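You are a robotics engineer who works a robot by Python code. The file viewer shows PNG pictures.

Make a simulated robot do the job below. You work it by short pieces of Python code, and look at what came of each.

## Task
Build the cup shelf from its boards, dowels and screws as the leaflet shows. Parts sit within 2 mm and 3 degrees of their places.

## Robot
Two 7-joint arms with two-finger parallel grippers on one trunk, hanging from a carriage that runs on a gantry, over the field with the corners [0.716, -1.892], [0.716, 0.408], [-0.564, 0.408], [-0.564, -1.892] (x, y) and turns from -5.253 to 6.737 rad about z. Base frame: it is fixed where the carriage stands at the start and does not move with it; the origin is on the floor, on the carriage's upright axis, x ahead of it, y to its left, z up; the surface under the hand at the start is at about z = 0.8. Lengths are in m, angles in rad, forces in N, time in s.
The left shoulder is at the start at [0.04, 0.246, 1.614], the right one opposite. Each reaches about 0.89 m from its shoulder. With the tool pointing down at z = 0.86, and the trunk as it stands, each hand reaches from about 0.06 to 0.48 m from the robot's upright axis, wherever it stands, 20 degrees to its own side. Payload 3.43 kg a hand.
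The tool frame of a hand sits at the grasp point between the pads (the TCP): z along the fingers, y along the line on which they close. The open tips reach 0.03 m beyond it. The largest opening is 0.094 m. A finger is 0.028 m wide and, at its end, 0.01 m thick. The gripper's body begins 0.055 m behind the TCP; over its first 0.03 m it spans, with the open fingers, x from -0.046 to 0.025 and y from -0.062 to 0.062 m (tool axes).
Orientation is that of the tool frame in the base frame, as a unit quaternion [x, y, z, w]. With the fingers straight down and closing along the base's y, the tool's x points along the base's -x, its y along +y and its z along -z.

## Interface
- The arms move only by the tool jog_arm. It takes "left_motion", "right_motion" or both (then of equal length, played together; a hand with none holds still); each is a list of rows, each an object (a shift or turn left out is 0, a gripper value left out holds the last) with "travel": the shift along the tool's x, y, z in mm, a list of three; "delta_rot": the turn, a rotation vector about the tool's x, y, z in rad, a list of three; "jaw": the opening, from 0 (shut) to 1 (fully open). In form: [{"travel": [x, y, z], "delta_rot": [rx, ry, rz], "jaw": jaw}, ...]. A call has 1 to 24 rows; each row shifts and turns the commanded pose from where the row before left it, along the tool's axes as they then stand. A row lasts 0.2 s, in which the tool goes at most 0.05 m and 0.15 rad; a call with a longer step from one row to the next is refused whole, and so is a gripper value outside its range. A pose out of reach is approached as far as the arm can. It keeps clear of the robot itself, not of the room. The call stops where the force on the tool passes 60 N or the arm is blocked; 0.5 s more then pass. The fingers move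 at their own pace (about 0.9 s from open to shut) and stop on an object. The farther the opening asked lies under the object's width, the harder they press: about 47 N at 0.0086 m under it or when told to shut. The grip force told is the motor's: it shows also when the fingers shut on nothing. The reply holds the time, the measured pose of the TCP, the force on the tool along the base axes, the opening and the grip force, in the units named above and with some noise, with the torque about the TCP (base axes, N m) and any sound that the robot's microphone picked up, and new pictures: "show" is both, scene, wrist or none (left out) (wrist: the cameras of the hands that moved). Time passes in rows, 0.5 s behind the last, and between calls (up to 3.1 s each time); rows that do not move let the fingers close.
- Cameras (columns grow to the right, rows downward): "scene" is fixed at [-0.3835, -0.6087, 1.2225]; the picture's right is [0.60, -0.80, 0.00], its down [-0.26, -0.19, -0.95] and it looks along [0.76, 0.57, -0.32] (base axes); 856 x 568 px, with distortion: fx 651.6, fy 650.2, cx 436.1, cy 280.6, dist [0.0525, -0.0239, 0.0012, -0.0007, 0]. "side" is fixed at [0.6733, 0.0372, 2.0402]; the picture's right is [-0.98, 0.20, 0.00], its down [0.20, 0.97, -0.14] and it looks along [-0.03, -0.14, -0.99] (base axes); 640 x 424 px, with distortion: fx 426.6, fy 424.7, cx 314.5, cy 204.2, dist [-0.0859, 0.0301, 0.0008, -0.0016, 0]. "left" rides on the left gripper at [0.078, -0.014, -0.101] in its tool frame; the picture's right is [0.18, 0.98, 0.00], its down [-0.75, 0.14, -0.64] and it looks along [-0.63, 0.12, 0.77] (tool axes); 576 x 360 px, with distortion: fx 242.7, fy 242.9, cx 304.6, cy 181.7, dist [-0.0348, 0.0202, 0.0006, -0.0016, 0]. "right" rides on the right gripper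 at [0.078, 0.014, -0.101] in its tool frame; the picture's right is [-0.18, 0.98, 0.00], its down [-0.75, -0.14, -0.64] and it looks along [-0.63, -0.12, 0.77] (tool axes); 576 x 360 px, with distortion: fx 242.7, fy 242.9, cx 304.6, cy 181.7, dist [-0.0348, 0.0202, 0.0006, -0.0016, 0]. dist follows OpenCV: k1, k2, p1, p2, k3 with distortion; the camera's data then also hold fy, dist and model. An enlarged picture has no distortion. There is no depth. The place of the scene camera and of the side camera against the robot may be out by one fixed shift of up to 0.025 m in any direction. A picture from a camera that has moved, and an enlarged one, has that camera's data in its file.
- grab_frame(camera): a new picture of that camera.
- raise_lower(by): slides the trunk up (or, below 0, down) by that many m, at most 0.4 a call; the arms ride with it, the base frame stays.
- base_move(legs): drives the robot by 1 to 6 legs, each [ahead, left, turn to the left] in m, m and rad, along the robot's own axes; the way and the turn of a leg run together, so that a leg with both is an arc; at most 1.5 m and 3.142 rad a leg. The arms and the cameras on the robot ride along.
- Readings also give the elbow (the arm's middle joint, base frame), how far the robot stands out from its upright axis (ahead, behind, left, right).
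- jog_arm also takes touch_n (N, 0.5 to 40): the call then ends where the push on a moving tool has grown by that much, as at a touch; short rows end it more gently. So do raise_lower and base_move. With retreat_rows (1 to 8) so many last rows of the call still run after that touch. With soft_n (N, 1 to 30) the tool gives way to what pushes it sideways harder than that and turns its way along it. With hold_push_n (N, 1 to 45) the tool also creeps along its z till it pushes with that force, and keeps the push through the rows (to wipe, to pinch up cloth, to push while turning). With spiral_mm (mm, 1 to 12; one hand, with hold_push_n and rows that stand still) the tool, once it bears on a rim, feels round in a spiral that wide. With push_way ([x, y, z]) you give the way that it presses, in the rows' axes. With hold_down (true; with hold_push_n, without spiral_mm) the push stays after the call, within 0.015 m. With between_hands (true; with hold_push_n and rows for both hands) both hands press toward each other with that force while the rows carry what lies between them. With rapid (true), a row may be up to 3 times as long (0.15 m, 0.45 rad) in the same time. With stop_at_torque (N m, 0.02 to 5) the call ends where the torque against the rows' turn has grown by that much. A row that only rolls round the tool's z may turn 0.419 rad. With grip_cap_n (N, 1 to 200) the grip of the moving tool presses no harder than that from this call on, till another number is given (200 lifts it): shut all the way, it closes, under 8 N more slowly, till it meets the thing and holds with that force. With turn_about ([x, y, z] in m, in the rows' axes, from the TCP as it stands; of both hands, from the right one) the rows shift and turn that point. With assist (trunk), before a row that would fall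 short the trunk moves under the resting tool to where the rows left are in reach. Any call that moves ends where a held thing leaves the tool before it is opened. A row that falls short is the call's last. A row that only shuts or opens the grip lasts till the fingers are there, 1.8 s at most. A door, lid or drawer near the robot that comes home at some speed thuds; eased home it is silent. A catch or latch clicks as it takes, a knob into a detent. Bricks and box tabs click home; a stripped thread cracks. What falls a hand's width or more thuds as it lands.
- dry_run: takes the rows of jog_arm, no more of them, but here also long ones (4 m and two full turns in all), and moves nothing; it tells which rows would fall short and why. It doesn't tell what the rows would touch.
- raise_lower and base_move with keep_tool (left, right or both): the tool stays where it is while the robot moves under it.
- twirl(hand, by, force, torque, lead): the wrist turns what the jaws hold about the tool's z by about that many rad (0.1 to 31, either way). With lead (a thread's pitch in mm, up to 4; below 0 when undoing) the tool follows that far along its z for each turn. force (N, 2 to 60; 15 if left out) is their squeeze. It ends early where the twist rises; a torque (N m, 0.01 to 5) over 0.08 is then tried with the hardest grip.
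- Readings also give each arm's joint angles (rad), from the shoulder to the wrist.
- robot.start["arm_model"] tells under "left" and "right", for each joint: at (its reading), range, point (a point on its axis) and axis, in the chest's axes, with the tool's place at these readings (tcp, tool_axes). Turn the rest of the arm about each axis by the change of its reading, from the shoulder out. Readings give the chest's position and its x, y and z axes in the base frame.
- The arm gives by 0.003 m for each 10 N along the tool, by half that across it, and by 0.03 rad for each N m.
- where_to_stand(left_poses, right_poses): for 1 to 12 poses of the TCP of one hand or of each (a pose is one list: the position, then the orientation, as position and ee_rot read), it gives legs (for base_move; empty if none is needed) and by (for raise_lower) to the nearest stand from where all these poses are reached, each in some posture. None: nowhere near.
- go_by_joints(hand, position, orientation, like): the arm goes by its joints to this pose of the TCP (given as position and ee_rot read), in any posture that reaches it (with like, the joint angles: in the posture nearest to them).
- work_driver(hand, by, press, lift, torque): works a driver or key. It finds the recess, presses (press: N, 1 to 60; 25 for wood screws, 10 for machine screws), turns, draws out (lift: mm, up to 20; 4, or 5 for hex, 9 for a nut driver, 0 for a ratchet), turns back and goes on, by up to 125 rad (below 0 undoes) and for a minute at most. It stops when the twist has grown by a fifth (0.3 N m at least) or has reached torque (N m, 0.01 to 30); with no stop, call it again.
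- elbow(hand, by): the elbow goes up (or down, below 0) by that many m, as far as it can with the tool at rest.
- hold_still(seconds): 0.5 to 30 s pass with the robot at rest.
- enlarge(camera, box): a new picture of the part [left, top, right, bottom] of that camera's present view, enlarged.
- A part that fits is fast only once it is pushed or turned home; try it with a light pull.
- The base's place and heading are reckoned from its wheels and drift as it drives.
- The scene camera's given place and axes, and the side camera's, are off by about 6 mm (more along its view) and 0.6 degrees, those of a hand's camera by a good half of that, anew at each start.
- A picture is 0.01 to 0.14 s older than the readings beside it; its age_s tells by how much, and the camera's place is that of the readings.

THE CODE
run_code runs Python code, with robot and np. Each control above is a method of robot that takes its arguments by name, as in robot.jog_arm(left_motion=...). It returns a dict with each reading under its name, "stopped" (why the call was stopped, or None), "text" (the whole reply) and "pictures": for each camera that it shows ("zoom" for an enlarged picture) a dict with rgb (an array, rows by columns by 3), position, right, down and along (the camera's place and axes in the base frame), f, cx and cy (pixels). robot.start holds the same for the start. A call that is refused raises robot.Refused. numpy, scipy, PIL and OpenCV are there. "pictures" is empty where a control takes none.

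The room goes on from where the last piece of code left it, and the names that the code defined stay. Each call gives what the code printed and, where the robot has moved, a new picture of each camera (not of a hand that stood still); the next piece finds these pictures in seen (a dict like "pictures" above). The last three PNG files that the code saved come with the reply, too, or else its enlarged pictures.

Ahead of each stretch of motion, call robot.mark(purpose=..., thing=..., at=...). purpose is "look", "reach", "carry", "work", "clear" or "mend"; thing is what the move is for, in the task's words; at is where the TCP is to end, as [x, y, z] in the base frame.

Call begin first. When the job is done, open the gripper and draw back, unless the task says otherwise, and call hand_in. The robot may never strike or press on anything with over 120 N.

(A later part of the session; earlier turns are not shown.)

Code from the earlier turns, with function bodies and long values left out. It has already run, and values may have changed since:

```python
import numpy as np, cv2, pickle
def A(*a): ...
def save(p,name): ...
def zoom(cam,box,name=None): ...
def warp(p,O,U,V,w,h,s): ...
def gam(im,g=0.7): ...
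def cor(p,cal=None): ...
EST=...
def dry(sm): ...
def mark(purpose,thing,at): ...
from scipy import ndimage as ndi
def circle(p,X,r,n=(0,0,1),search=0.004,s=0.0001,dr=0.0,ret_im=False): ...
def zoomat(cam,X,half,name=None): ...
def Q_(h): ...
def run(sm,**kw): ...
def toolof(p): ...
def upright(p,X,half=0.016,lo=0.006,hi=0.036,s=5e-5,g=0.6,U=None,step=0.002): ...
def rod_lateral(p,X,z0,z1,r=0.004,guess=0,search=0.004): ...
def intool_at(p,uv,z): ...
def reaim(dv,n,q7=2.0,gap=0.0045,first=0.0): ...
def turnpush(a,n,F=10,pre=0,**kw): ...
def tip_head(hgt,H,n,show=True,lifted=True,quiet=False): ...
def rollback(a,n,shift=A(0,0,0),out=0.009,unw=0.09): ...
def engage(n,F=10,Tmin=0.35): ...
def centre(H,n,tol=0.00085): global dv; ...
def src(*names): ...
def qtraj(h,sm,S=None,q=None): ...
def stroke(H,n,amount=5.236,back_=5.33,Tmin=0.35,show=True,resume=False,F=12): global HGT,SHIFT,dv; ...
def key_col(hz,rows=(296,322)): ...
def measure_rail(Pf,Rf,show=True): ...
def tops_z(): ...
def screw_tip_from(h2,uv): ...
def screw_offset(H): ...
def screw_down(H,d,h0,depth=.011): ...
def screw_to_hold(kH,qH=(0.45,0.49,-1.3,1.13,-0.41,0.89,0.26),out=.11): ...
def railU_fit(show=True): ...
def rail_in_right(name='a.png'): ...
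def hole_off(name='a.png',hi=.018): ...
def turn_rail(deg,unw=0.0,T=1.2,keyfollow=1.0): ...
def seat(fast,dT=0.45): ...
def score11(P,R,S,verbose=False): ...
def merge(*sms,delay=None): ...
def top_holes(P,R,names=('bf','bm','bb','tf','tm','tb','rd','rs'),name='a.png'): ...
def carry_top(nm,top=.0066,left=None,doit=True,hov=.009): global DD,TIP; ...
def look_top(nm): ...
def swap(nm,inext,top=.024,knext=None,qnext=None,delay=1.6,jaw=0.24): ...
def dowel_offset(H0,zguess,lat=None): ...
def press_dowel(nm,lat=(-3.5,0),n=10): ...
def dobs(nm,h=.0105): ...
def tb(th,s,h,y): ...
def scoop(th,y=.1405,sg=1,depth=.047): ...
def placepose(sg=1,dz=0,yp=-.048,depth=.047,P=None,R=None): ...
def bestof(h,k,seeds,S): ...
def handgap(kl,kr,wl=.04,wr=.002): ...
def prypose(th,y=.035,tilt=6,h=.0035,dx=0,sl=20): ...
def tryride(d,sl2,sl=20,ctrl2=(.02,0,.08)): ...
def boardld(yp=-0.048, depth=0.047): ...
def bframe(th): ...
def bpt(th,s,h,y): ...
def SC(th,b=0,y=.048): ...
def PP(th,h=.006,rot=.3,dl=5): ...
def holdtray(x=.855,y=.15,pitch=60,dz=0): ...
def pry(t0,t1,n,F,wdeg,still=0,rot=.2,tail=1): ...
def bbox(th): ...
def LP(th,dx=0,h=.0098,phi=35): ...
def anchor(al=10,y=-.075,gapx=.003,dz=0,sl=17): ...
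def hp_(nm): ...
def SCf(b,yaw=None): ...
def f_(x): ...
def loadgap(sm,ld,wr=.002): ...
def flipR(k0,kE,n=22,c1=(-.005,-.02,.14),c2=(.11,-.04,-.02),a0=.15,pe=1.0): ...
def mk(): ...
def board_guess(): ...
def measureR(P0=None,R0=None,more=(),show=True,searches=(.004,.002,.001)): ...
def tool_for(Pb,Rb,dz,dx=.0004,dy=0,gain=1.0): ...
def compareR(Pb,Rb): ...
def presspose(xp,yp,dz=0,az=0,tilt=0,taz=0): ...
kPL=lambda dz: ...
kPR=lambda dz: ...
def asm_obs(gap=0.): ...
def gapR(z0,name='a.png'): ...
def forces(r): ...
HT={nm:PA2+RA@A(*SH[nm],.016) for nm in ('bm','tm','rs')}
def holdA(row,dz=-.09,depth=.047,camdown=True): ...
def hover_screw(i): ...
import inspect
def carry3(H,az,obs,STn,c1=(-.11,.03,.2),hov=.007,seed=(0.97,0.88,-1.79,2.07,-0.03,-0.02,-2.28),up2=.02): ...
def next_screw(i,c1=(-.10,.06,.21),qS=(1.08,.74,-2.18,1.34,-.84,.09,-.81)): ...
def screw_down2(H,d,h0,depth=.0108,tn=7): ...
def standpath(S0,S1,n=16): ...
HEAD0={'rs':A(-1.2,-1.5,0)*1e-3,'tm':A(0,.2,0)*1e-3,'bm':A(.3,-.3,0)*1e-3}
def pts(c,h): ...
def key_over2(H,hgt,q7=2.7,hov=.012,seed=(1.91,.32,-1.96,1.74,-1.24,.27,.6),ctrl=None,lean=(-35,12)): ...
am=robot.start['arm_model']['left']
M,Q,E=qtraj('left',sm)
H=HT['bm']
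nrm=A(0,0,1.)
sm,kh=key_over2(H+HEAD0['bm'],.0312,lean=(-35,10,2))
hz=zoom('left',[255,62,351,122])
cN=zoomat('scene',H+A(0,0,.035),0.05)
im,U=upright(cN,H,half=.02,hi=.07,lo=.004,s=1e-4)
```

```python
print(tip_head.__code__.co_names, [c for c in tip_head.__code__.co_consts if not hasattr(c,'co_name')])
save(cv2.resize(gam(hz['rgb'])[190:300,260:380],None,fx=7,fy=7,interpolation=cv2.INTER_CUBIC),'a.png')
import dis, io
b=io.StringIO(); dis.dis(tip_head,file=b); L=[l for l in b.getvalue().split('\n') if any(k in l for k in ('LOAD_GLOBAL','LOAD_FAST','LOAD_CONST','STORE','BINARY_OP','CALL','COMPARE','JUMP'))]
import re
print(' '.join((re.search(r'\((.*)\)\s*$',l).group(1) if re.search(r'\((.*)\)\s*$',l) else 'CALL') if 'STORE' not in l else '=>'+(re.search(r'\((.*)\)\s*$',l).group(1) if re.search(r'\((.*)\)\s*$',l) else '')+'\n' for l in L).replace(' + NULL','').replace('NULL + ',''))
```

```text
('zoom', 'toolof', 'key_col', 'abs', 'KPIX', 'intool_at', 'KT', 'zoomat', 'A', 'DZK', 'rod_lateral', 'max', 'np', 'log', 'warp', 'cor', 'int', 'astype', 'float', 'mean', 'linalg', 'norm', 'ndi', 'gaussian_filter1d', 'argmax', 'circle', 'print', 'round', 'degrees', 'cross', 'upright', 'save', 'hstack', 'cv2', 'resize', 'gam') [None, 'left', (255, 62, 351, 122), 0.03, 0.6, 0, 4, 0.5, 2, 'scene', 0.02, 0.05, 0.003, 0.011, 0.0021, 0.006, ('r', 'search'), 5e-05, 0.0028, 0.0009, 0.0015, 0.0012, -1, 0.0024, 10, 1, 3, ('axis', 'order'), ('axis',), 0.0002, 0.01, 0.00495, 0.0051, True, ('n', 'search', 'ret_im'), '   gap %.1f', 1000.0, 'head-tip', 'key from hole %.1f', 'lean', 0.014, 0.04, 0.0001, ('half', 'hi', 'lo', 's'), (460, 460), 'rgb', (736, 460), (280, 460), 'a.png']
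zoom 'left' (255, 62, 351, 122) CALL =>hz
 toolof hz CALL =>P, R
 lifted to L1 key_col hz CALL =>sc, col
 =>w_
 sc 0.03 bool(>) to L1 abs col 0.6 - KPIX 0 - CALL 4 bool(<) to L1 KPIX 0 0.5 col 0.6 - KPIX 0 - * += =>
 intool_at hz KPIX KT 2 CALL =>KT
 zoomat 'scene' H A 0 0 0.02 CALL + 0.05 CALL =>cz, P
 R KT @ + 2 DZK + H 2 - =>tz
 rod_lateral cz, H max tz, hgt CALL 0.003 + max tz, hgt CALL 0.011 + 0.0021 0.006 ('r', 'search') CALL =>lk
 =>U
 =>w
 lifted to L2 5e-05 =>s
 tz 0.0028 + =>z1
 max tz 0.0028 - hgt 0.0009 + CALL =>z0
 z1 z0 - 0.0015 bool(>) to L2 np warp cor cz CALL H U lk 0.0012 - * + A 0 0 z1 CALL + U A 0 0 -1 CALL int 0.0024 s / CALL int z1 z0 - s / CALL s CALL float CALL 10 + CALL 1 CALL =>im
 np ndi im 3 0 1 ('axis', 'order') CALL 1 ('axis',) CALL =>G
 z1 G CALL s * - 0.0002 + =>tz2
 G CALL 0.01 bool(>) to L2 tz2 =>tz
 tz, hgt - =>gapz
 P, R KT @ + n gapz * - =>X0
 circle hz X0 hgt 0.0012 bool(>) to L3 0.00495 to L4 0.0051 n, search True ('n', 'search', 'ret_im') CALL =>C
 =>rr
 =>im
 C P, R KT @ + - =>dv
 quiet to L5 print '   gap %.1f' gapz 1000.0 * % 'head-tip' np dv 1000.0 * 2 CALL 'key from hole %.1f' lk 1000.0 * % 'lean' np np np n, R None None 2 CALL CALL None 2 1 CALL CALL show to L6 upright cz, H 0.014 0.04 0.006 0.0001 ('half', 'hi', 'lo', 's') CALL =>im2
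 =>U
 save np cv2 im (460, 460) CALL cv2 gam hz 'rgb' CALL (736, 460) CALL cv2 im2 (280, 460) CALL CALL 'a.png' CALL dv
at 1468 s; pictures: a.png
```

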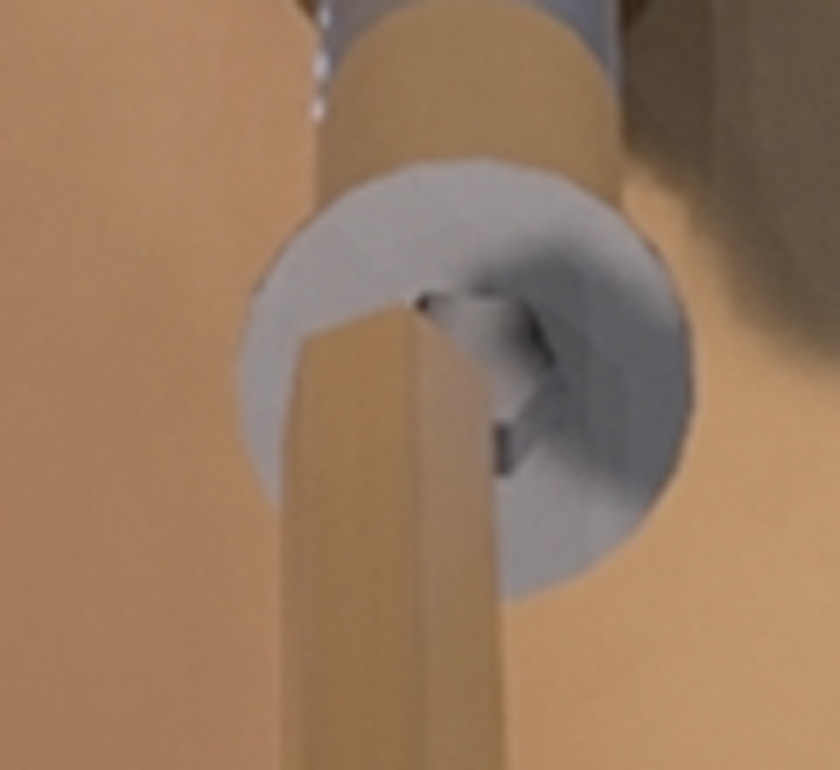

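```python
KPIX=[315.2,248.]; KT=intool_at(hz,KPIX,.1003); P,R=toolof(hz); DZK=.0410+H[2]-(P+R@KT)[2]; print(KT,DZK)
HGT=.0313; SHIFT=np.zeros(3); H=HT['bm']+U*.001
dv=tip_head(HGT,H,nrm,search=.0035)
```

```text
[ 0.0005 -0.0004  0.1003] 0.001260702684250381
   gap 10.1 head-tip [  2.9    3.3  -10.11] key from hole 1.1 lean [ 0.  -0.1]
at 1471 s; pictures: a.png
```

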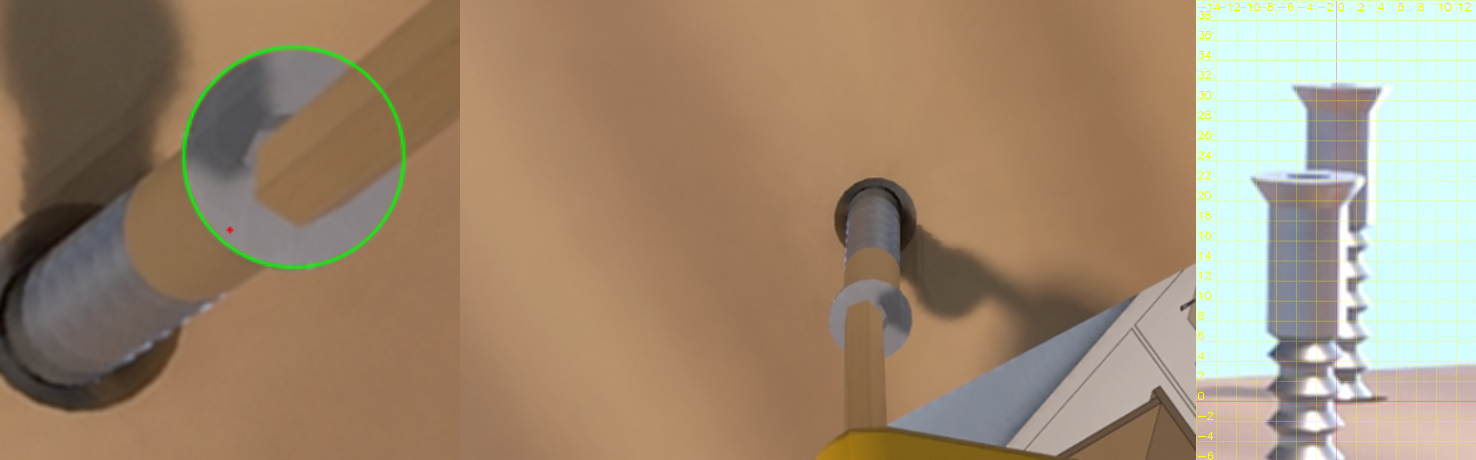

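```python
cN=zoomat('scene',H+A(0,0,.075),0.09); im,U=upright(cN,H,half=.02,hi=.15,lo=.004,s=2e-4); save(im,'b.png')
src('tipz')
```

```text
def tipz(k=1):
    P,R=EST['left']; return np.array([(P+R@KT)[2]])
at 1471 s; pictures: b.png
```

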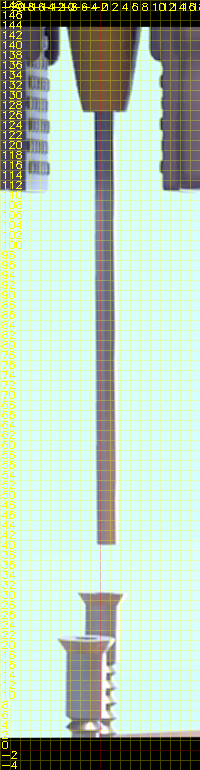

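```python
tip_head0=tip_head
def boss_z(H,tz):
    cz=zoomat('scene',H+A(0,0,tz+.08),0.035)
    lk,U,w=rod_lateral(cz,H,tz+.055,tz+.066,r=.0021,search=.006); s=5e-5; z1=tz+.0866+.004; out=[]
    for off in (-.0039,.0029):
        im=np.log(warp(cor(cz),H+U*(lk+off)+A(0,0,z1),U,A(0,0,-1),int(.001/s),int(.008/s),s).astype(float)+10).mean(1)
        G=ndi.gaussian_filter1d(im[:,2],3,order=1); out.append((G.max(),z1-G.argmax()*s))
    return out,lk
o_,lk=boss_z(H,.041); print(o_,lk); BOFF=np.mean([x[1] for x in o_])-.0410; print(BOFF)
def tip_head(hgt,H,n,show=True,lifted=True,quiet=False,search=0.0028):
    global KT,DZK
    hz=zoom('left',[255,62,351,122]); P,R=toolof(hz)
    if lifted:
        sc,col,w_=key_col(hz)
        if sc>.03 and abs(col-.6-KPIX[0])<4: KPIX[0]+=.5*(col-.6-KPIX[0])
        KT=intool_at(hz,KPIX,KT[2])
    tz=(P+R@KT)[2]+DZK-H[2]; lk=np.nan; how='arm'
    if lifted:
        o_,lk=boss_z(H,tz); good=[z for g,z in o_ if g>.05]
        if good and (len(good)==1 or abs(good[0]-good[1])<.0006):
            t2=np.mean(good)-BOFF; how='boss %+.1f'%((t2-tz)*1e3); tz=t2
    gapz=tz-hgt; X0=P+R@KT-n*gapz
    C,rr,im=circle(hz,X0,.00495 if hgt>.0012 else .0051,n=n,search=search,ret_im=True); dv=C-(P+R@KT)
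    if not quiet: print('   gap %.1f'%(gapz*1e3),how,'head-tip',np.round(dv*1e3,2),'key from hole %.1f'%(lk*1e3),'lean',np.round(np.degrees(np.cross(n,-R[:,2]))[:2],1))
    if show:
        cz=zoomat('scene',H+A(0,0,.02),0.05); im2,U=upright(cz,H,half=.014,hi=.04,lo=.006,s=1e-4)
        save(np.hstack([cv2.resize(im,(460,460)),cv2.resize(gam(hz['rgb']),(736,460)),cv2.resize(im2,(280,460))]),'a.png')
    return dv
dv=tip_head(HGT,H,nrm,search=.0045)
```

```text
[(np.float64(0.15525510188597355), np.float64(0.12785)), (np.float64(0.15411860337792152), np.float64(0.12789999999999999))] 0.0007250000000000017
0.08687499999999998
   gap 9.7 boss -0.3 head-tip [ 3.    3.1  -9.68] key from hole 0.7 lean [ 0.  -0.1]
at 1471 s; pictures: a.png
```

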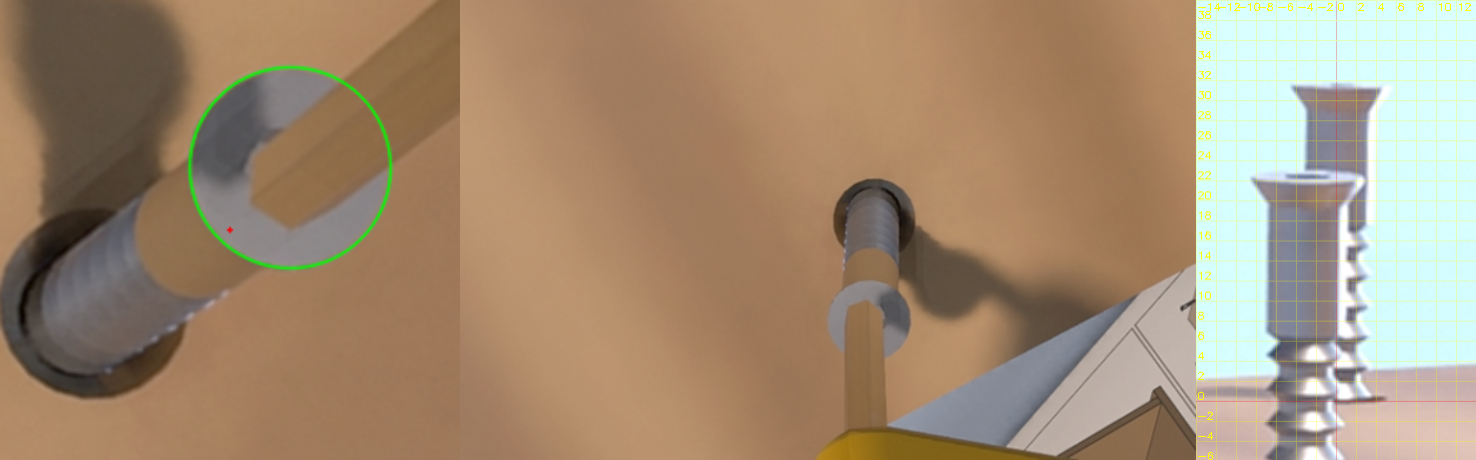

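```python
mark('work','screw',EST['left'][0]+dv)
r=reaim(dv,nrm,q7=2.72,gap=.003)
dv=tip_head(HGT,H,nrm); tot=centre(H,nrm)
assert np.linalg.norm(dv[:2])<.001
used,ok=engage(nrm); print(used,ok,Q_('left'))
dv=tip_head(HGT,H,nrm,lifted=False)
```

```text
gap 2.8 boss -0.5 head-tip [ 0.5  -0.5  -2.82] key from hole -0.1 lean [0.3 0.2]
   turned 0.36 depth 3.7 torque -0.03 [-1.1, 1.1, 5.6] 
0.36 True [ 1.965  0.272 -1.969  1.801 -1.208  0.302  2.358]
   gap -1.8 arm head-tip [0.3  0.   1.83] key from hole nan lean [0.2 0. ]
at 1475 s; pictures: scene, right, left, side, a.png
```

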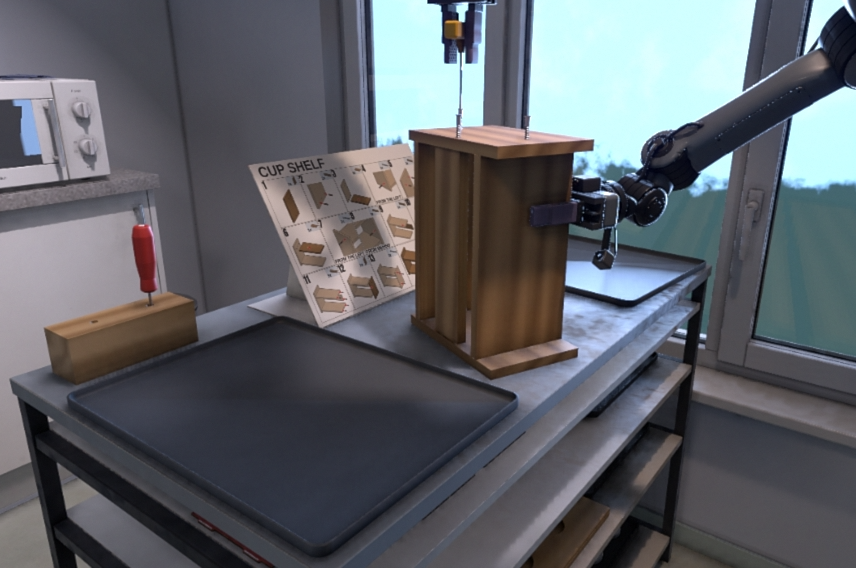

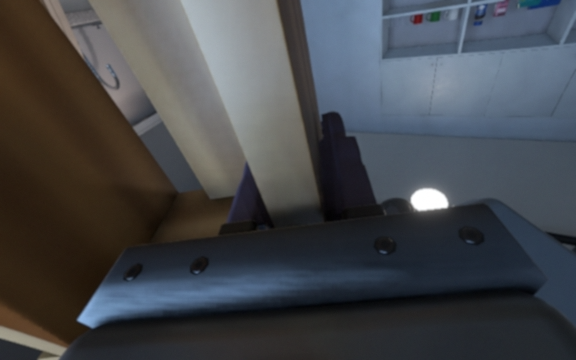

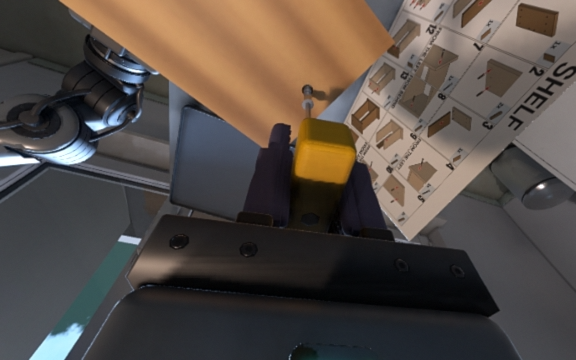

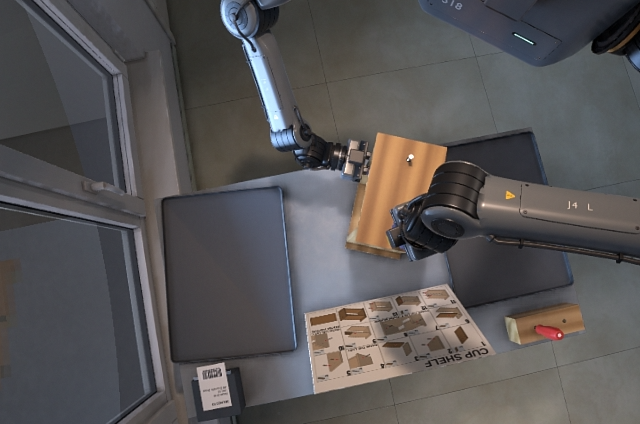

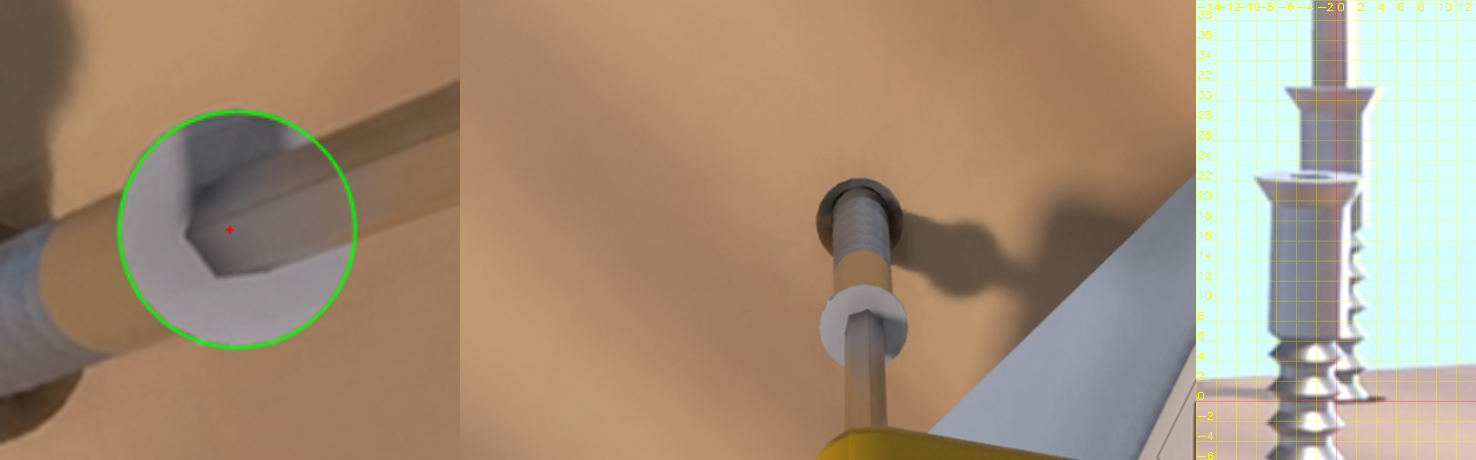

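```python
a=Q_('left')[6]+2.45
r=turnpush(a,12,F=12,stop_at_torque=0.9)
dv=tip_head(HGT-a*.003/(2*np.pi),H,nrm,lifted=False)
```

```text
L [ 0.491  -0.0013  1.2541] F [-2.4, -0.5, 9.9] T [-0.08, 0.18, 0.24] w 0.0255 47.2 q [ 2.32  0.03 -2.45  1.87 -0.59  0.52 -2.2 ] 
R [ 0.4509 -0.1775  1.0221] F [1.3, -2.2, -0.1] T [0.31, 0.5, -0.18] w 0.0201 47.4 q [ 0.54  0.67 -1.41  1.44 -0.57  0.9   0.22] 
t 1478.8 stand [ 0.242 -0.383  0.88   1.492] stopped: None ["left joints allow a turn about the tool's z of: [0.873, -5.411]", 'stops so far: 2']
   gap -1.9 arm head-tip [-0.2   0.3   1.86] key from hole nan lean [-0.1  0.5]
at 1479 s; pictures: scene, right, left, side, a.png
```

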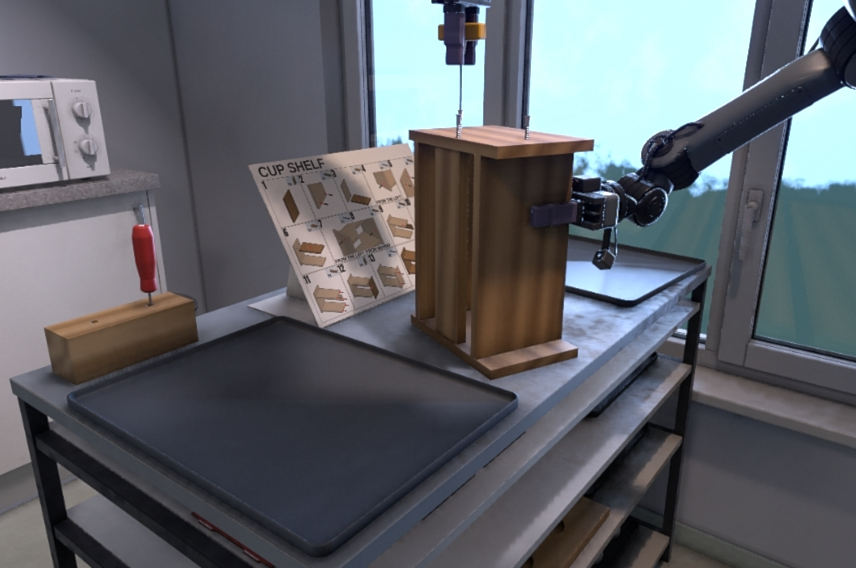

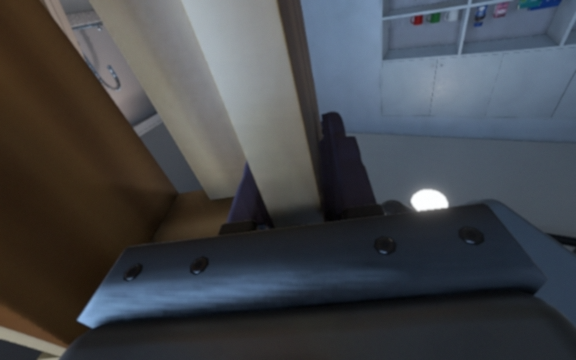

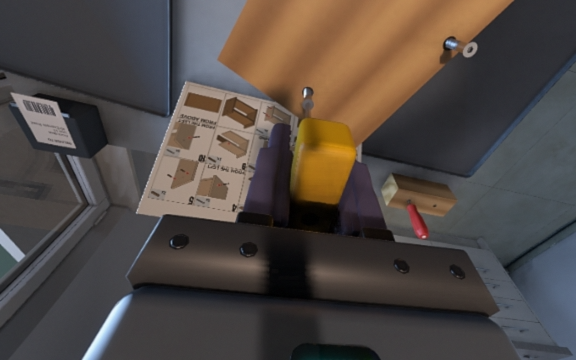

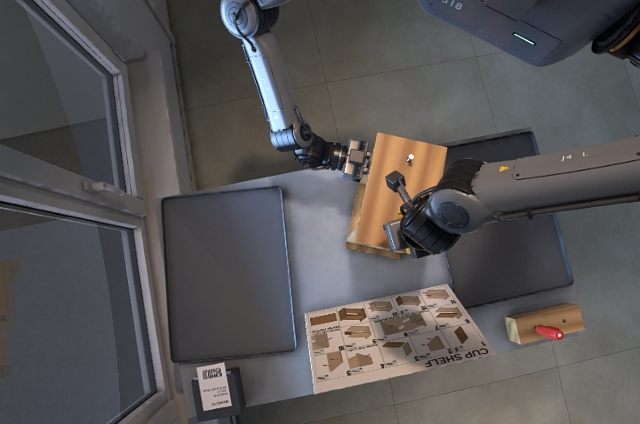

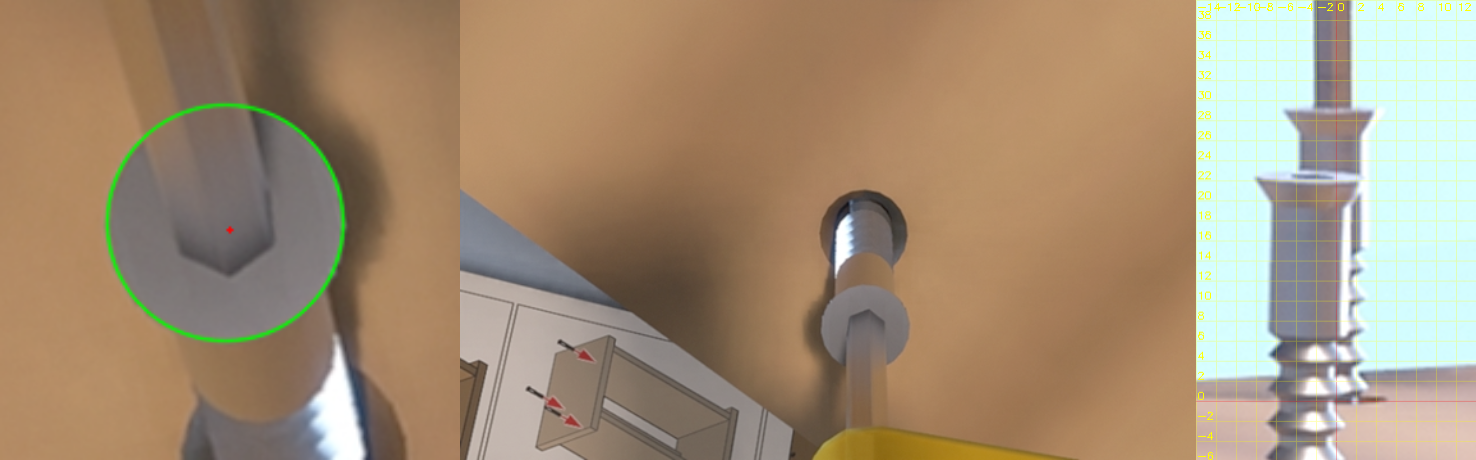

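```python
HGT=.0290
ok=stroke(H,nrm); print(ok)
```

```text
gap 2.7 boss -0.6 head-tip [-1.4  -0.9  -2.68] key from hole -0.3 lean [ 0.4 -0.2]
   gap 2.2 boss -1.8 head-tip [-0.3   0.   -2.22] key from hole -0.2 lean [ 0.4 -0.1]
   turned 0.36 depth 3.7 torque 0.24 [-1.0, -0.5, 10.8] 
stroke: head 26.5 F [-1.8, -0.1, 11.2] T [-0.06, 0.18, 0.31] q [ 2.3   0.05 -2.42  1.88 -0.64  0.49 -2.22] t 1488.1 
   gap -1.0 arm head-tip [-0.2   0.7   0.97] key from hole nan lean [0.3 0.3]
True
at 1488 s; pictures: scene, right, side, a.png
```

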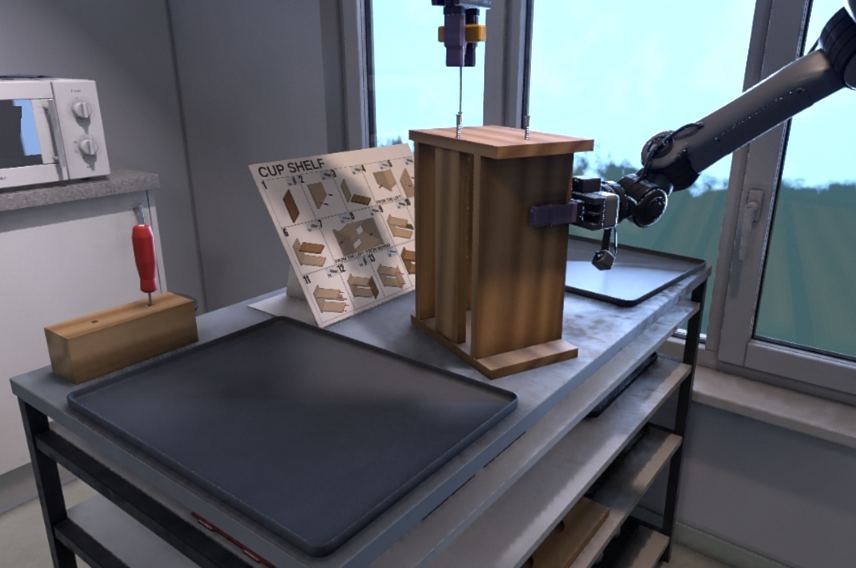

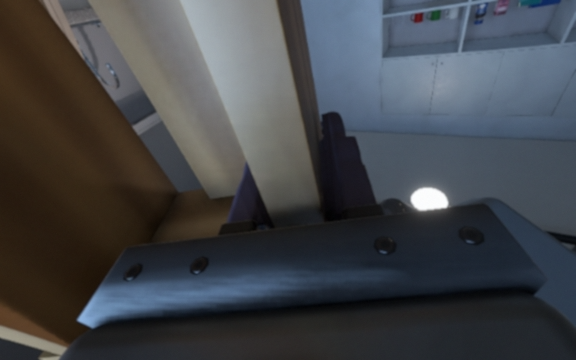

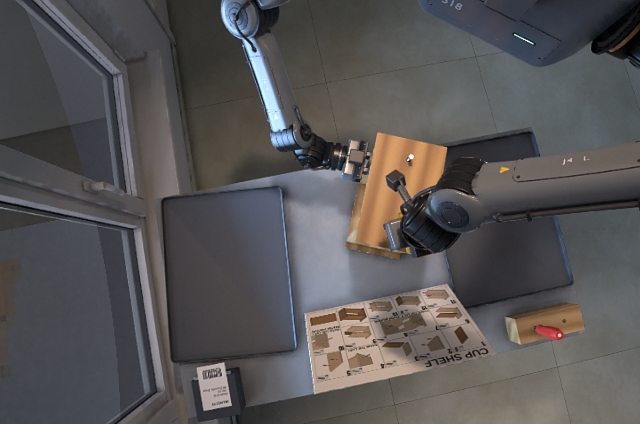

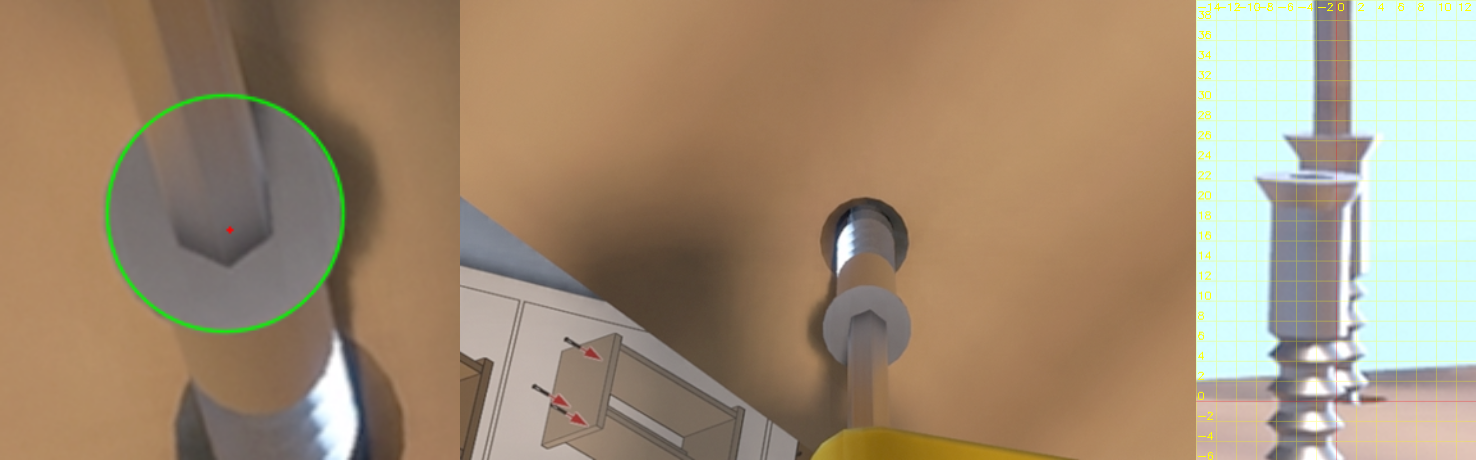

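```python
DZK-=.0008
for i in range(4):
    ok=stroke(H,nrm,show=(i==3))
    if not ok: break
```

```text
gap 0.7 boss -0.5 head-tip [ 0.7   0.8  -0.74] key from hole -0.2 lean [ 0.1 -0.3]
   gap 1.7 boss -0.5 head-tip [ 0.1   0.3  -1.67] key from hole -0.4 lean [ 0.1 -0.3]
   turned 0.36 depth 3.3 torque 0.32 [-1.8, -0.4, 10.9] 
stroke: head 24.0 F [-2.0, -2.1, 10.1] T [-0.19, 0.11, 0.34] q [ 2.32  0.04 -2.46  1.88 -0.57  0.5  -2.19] t 1497.0 
   gap 1.5 boss -0.0 head-tip [ 0.   -0.7  -1.54] key from hole -1.4 lean [ 0.2 -0.4]
   turned 0.36 depth 3.8 torque 0.08 [-1.0, -0.3, 10.4] 
stroke: head 21.5 F [-0.8, -2.4, 10.2] T [-0.16, 0.18, 0.46] q [ 2.31  0.03 -2.45  1.88 -0.59  0.49 -2.19] t 1505.7 
   gap 1.0 boss -0.6 head-tip [ 0.4   0.1  -1.01] key from hole -1.1 lean [-0.  -0.2]
   turned 0.36 depth 4.7 torque 0.39 [-1.4, -0.8, 10.2] 
stroke: head 19.0 F [-0.2, -1.8, 11.0] T [-0.19, 0.09, 0.5] q [ 2.28  0.07 -2.41  1.88 -0.65  0.47 -2.22] t 1514.7 
   gap 1.7 boss -0.4 head-tip [ 0.8  -0.2  -1.68] key from hole -1.6 lean [0.1 0.3]
   turned 0.36 depth -0.1 torque 0.04 [-2.2, -0.6, 10.4] 
   turned 1.16 depth -0.1 torque 0.00 [-0.1, 1.3, 9.6] 
NOT IN
   gap -0.2 arm head-tip [-0.3  -1.4   0.22] key from hole nan lean [-0.1 -0.1]
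at 1522 s; pictures: scene, left, side, a.png
```

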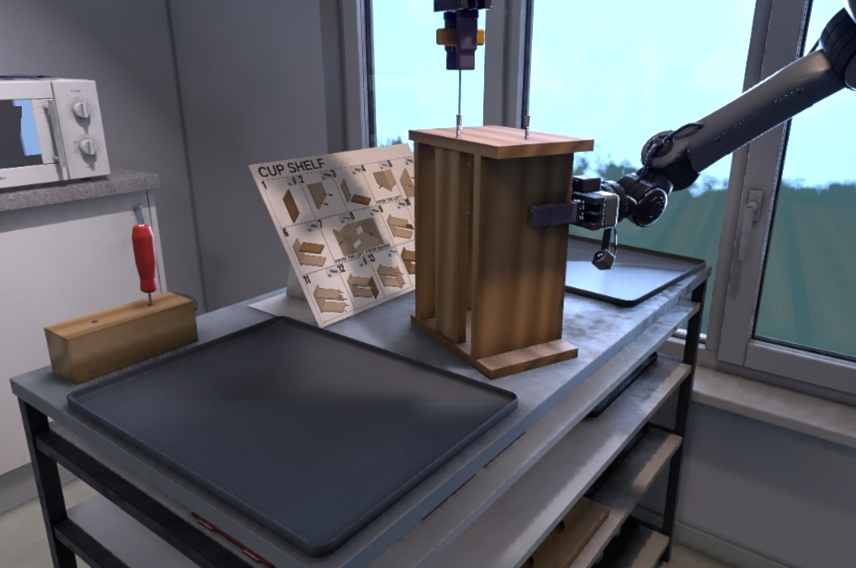

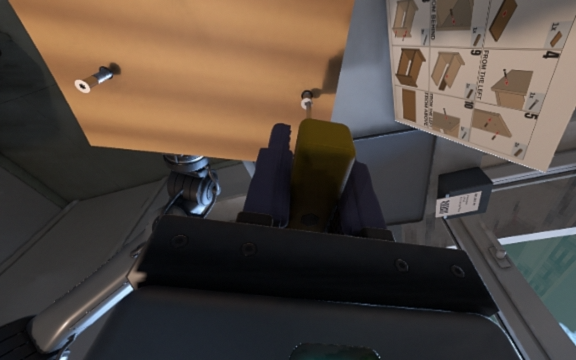

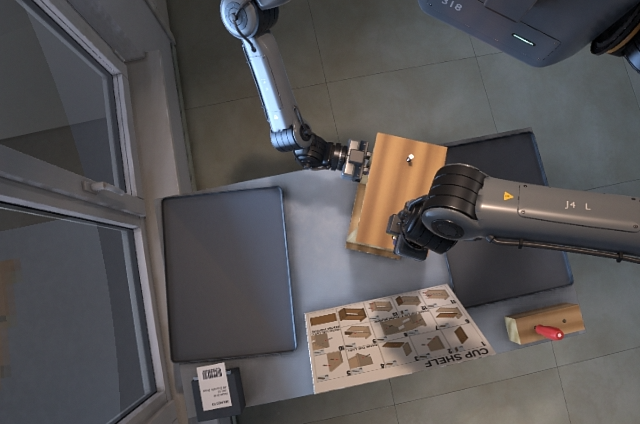

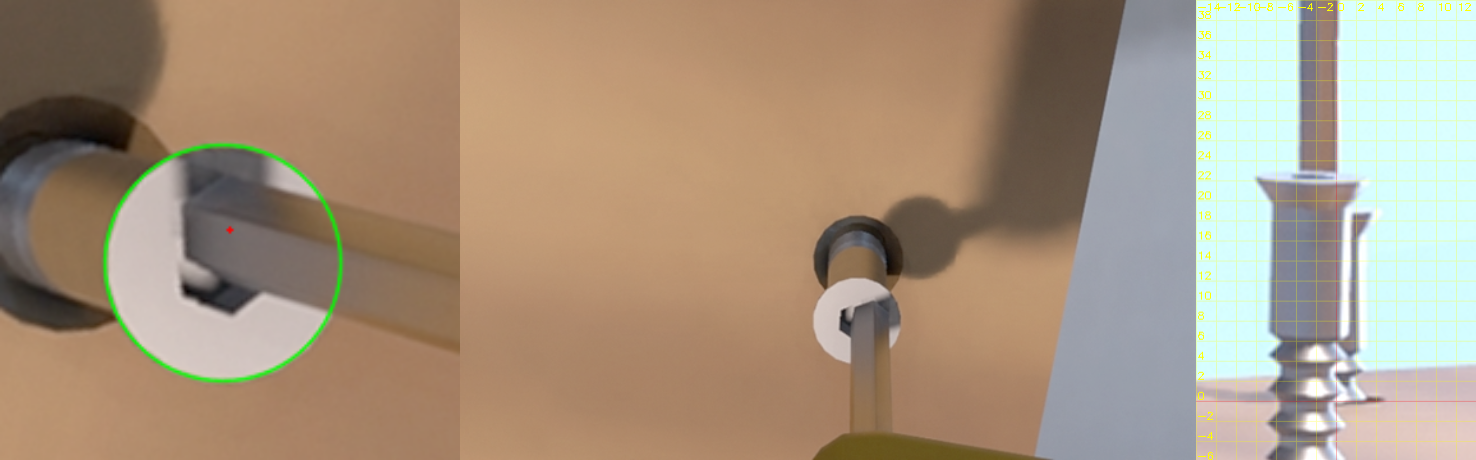

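```python
centre.__defaults__=(0.0006,); d_=list(rollback.__defaults__); d_[1]=.010; rollback.__defaults__=tuple(d_)
mark('mend','screw',EST['left'][0]+dv*A(1,1,0))
r=rollback(1.16,nrm,dv*A(1,1,0)*.9,out=.006,unw=0.0)
SHIFT=SHIFT+0.5*A(.0008,-.0005,0)
ok=stroke(H,nrm,resume=True); print(ok,SHIFT)
```

```text
gap 2.5 boss -0.8 head-tip [ 1.1   1.1  -2.46] key from hole -0.1 lean [ 0.1 -0. ]
   gap 1.9 boss +0.6 head-tip [ 0.1   0.5  -1.92] key from hole -0.0 lean [0.1 0. ]
   turned 0.36 depth 6.2 torque 0.57 [-1.5, -1.5, 7.7] 
stroke: head 16.5 F [-1.4, 0.3, 11.5] T [-0.09, 0.1, 0.57] q [ 2.3   0.03 -2.46  1.88 -0.58  0.48 -2.18] t 1529.4 
   gap -3.6 arm head-tip [ 0.2  -0.4   3.63] key from hole nan lean [0.2 0.1]
True [0.0005 0.0001 0.    ]
at 1529 s; pictures: scene, left, side, a.png
```

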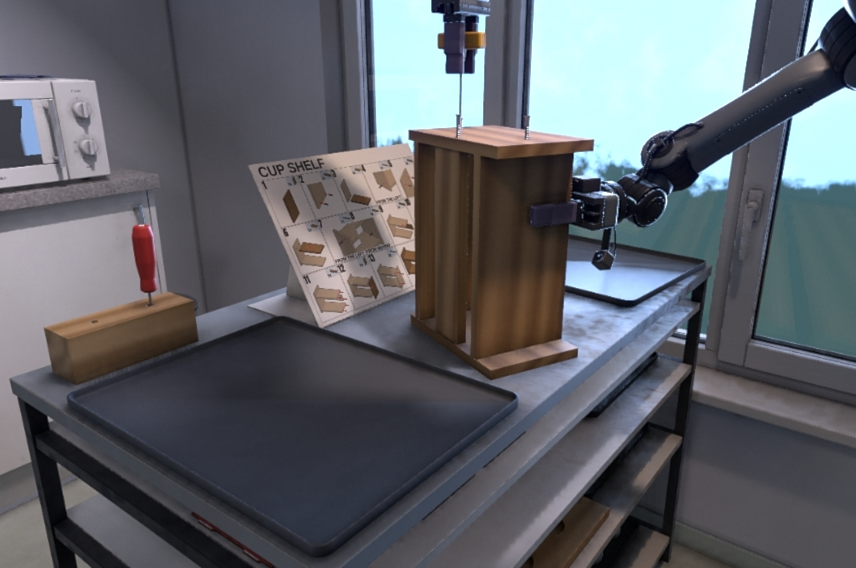

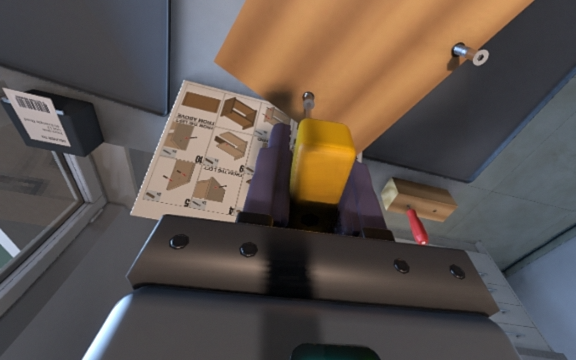

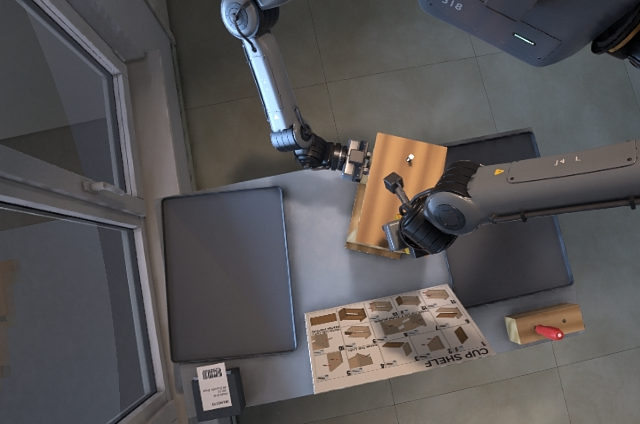

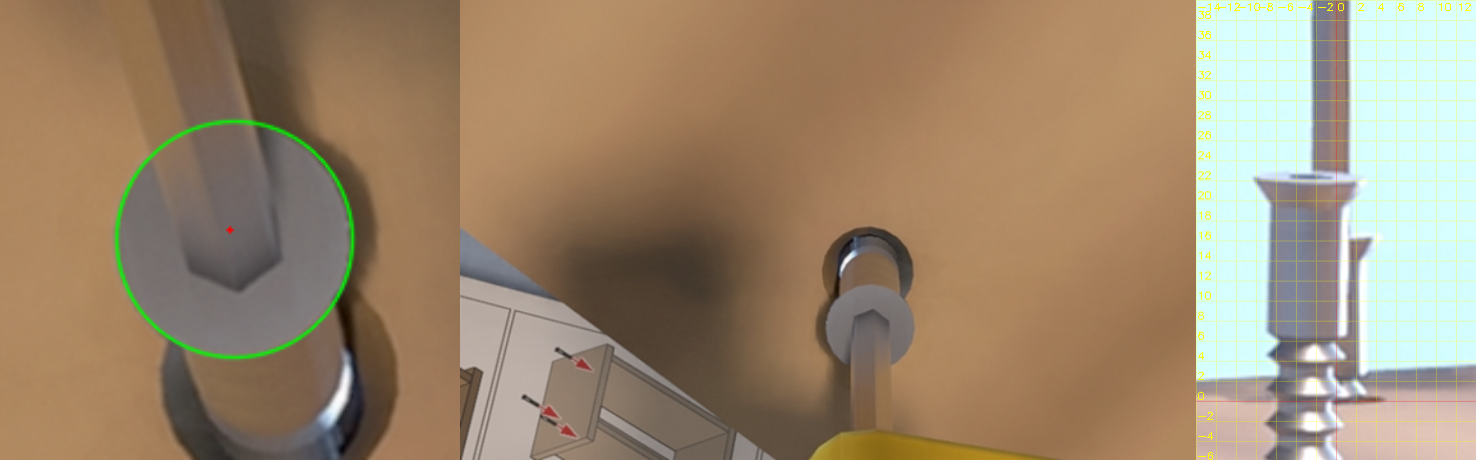

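```python
HGT=.0164
for i in range(3):
    ok=stroke(H,nrm,show=(i==2))
    if not ok: break
```

```text
gap 2.2 boss -0.4 head-tip [-0.3   0.2  -2.24] key from hole -0.2 lean [0.  0.1]
   turned 0.36 depth 4.5 torque 0.64 [-2.4, 0.8, 8.4] 
stroke: head 13.9 F [-1.8, -0.4, 9.4] T [-0.08, 0.17, 0.51] q [ 2.27  0.04 -2.44  1.86 -0.62  0.48 -2.2 ] t 1537.6 
   gap 2.8 boss +0.7 head-tip [-0.6  0.6 -2.8] key from hole 0.4 lean [ 0.1 -0. ]
   gap 2.2 boss -0.7 head-tip [-0.2  -0.3  -2.18] key from hole -0.1 lean [ 0.2 -0.1]
   turned 0.36 depth 4.2 torque 0.65 [-0.8, -1.4, 7.0] 
stroke: head 11.4 F [-0.7, -2.9, 9.6] T [-0.21, 0.1, 0.8] q [ 2.24  0.07 -2.4   1.87 -0.67  0.44 -2.21] t 1546.5 
   gap 2.6 boss +0.4 head-tip [ 0.2  -0.5  -2.55] key from hole -0.8 lean [-0.  -0.2]
   turned 0.36 depth 3.2 torque 0.68 [-0.8, -1.8, 6.8] 
stroke: head 8.9 F [-1.4, -2.6, 10.8] T [-0.28, 0.14, 0.23] q [ 2.25  0.05 -2.44  1.87 -0.62  0.45 -2.2 ] t 1554.9 
   gap -3.5 arm head-tip [ 0.2  -0.4   3.53] key from hole nan lean [-0.5 -0.2]
at 1555 s; pictures: scene, left, side, a.png
```

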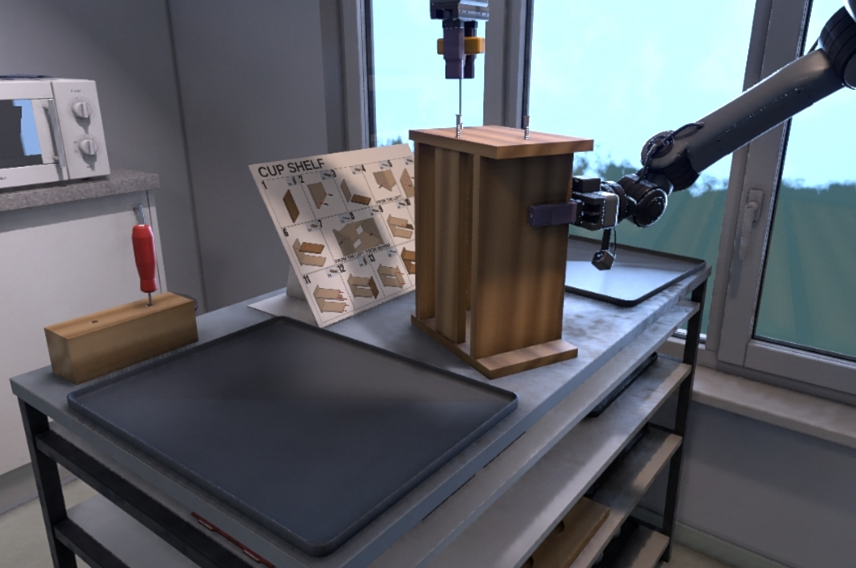

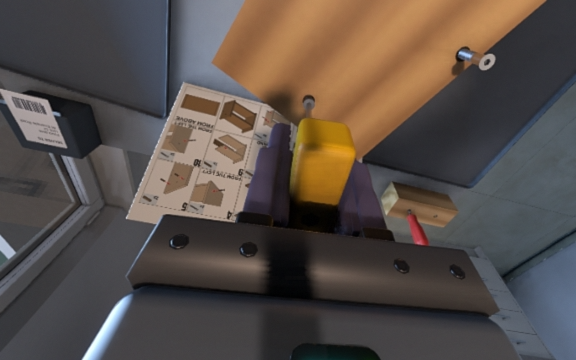

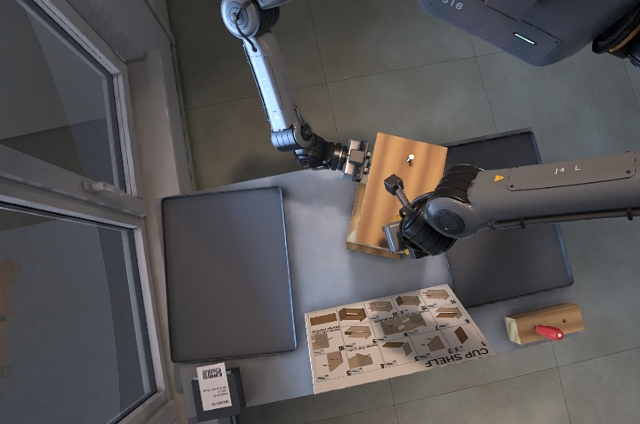

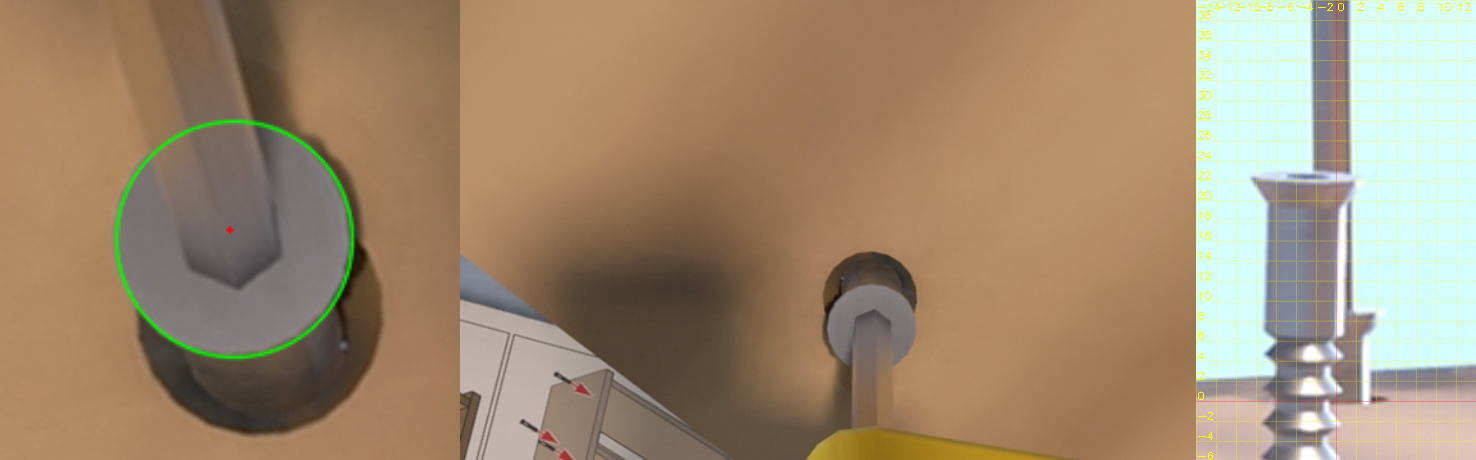

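```python
for i in range(3):
    ok=stroke(H,nrm,show=(i==2))
    if not ok: break
```

```text
gap 1.8 boss +0.3 head-tip [ 0.   -0.8  -1.82] key from hole 0.1 lean [ 0.7 -0. ]
   gap 2.6 boss +0.8 head-tip [-0.3  -0.5  -2.55] key from hole 0.1 lean [0.7 0. ]
   turned 0.36 depth 4.4 torque 0.88 [0.2, 0.3, 9.5] 
stroke: head 6.4 F [-2.4, -1.8, 10.9] T [-0.1, 0.14, 0.23] q [ 2.25  0.03 -2.44  1.86 -0.62  0.46 -2.19] t 1564.2 
   gap 2.3 boss +0.0 head-tip [-0.3  -0.1  -2.35] key from hole 0.9 lean [ 0.3 -0.2]
   turned 0.36 depth 5.3 torque 0.92 [-1.5, 0.5, 9.5] 
stroke: head 3.9 F [-0.8, -0.3, 8.9] T [-0.02, 0.11, 1.01] q [ 2.23  0.05 -2.43  1.87 -0.64  0.42 -2.19] t 1572.9 
   gap 2.2 boss -0.4 head-tip [-0.4  -0.5  -2.25] key from hole 0.7 lean [0.1 0.2]
   gap 1.9 boss +1.1 head-tip [-0.2   0.3  -1.86] key from hole 1.2 lean [0.2 0.2]
   turned 0.36 depth 3.2 torque 0.79 [-0.9, -0.2, 10.3] 
stroke: head 1.4 F [-0.9, -0.7, 10.6] T [-0.11, 0.11, 1.09] q [ 2.21  0.06 -2.4   1.85 -0.68  0.42 -2.2 ] t 1583.0 
   gap -3.9 arm head-tip [ 0.2 -0.3  3.9] key from hole nan lean [0.4 0.1]
at 1583 s; pictures: scene, left, side, a.png
```

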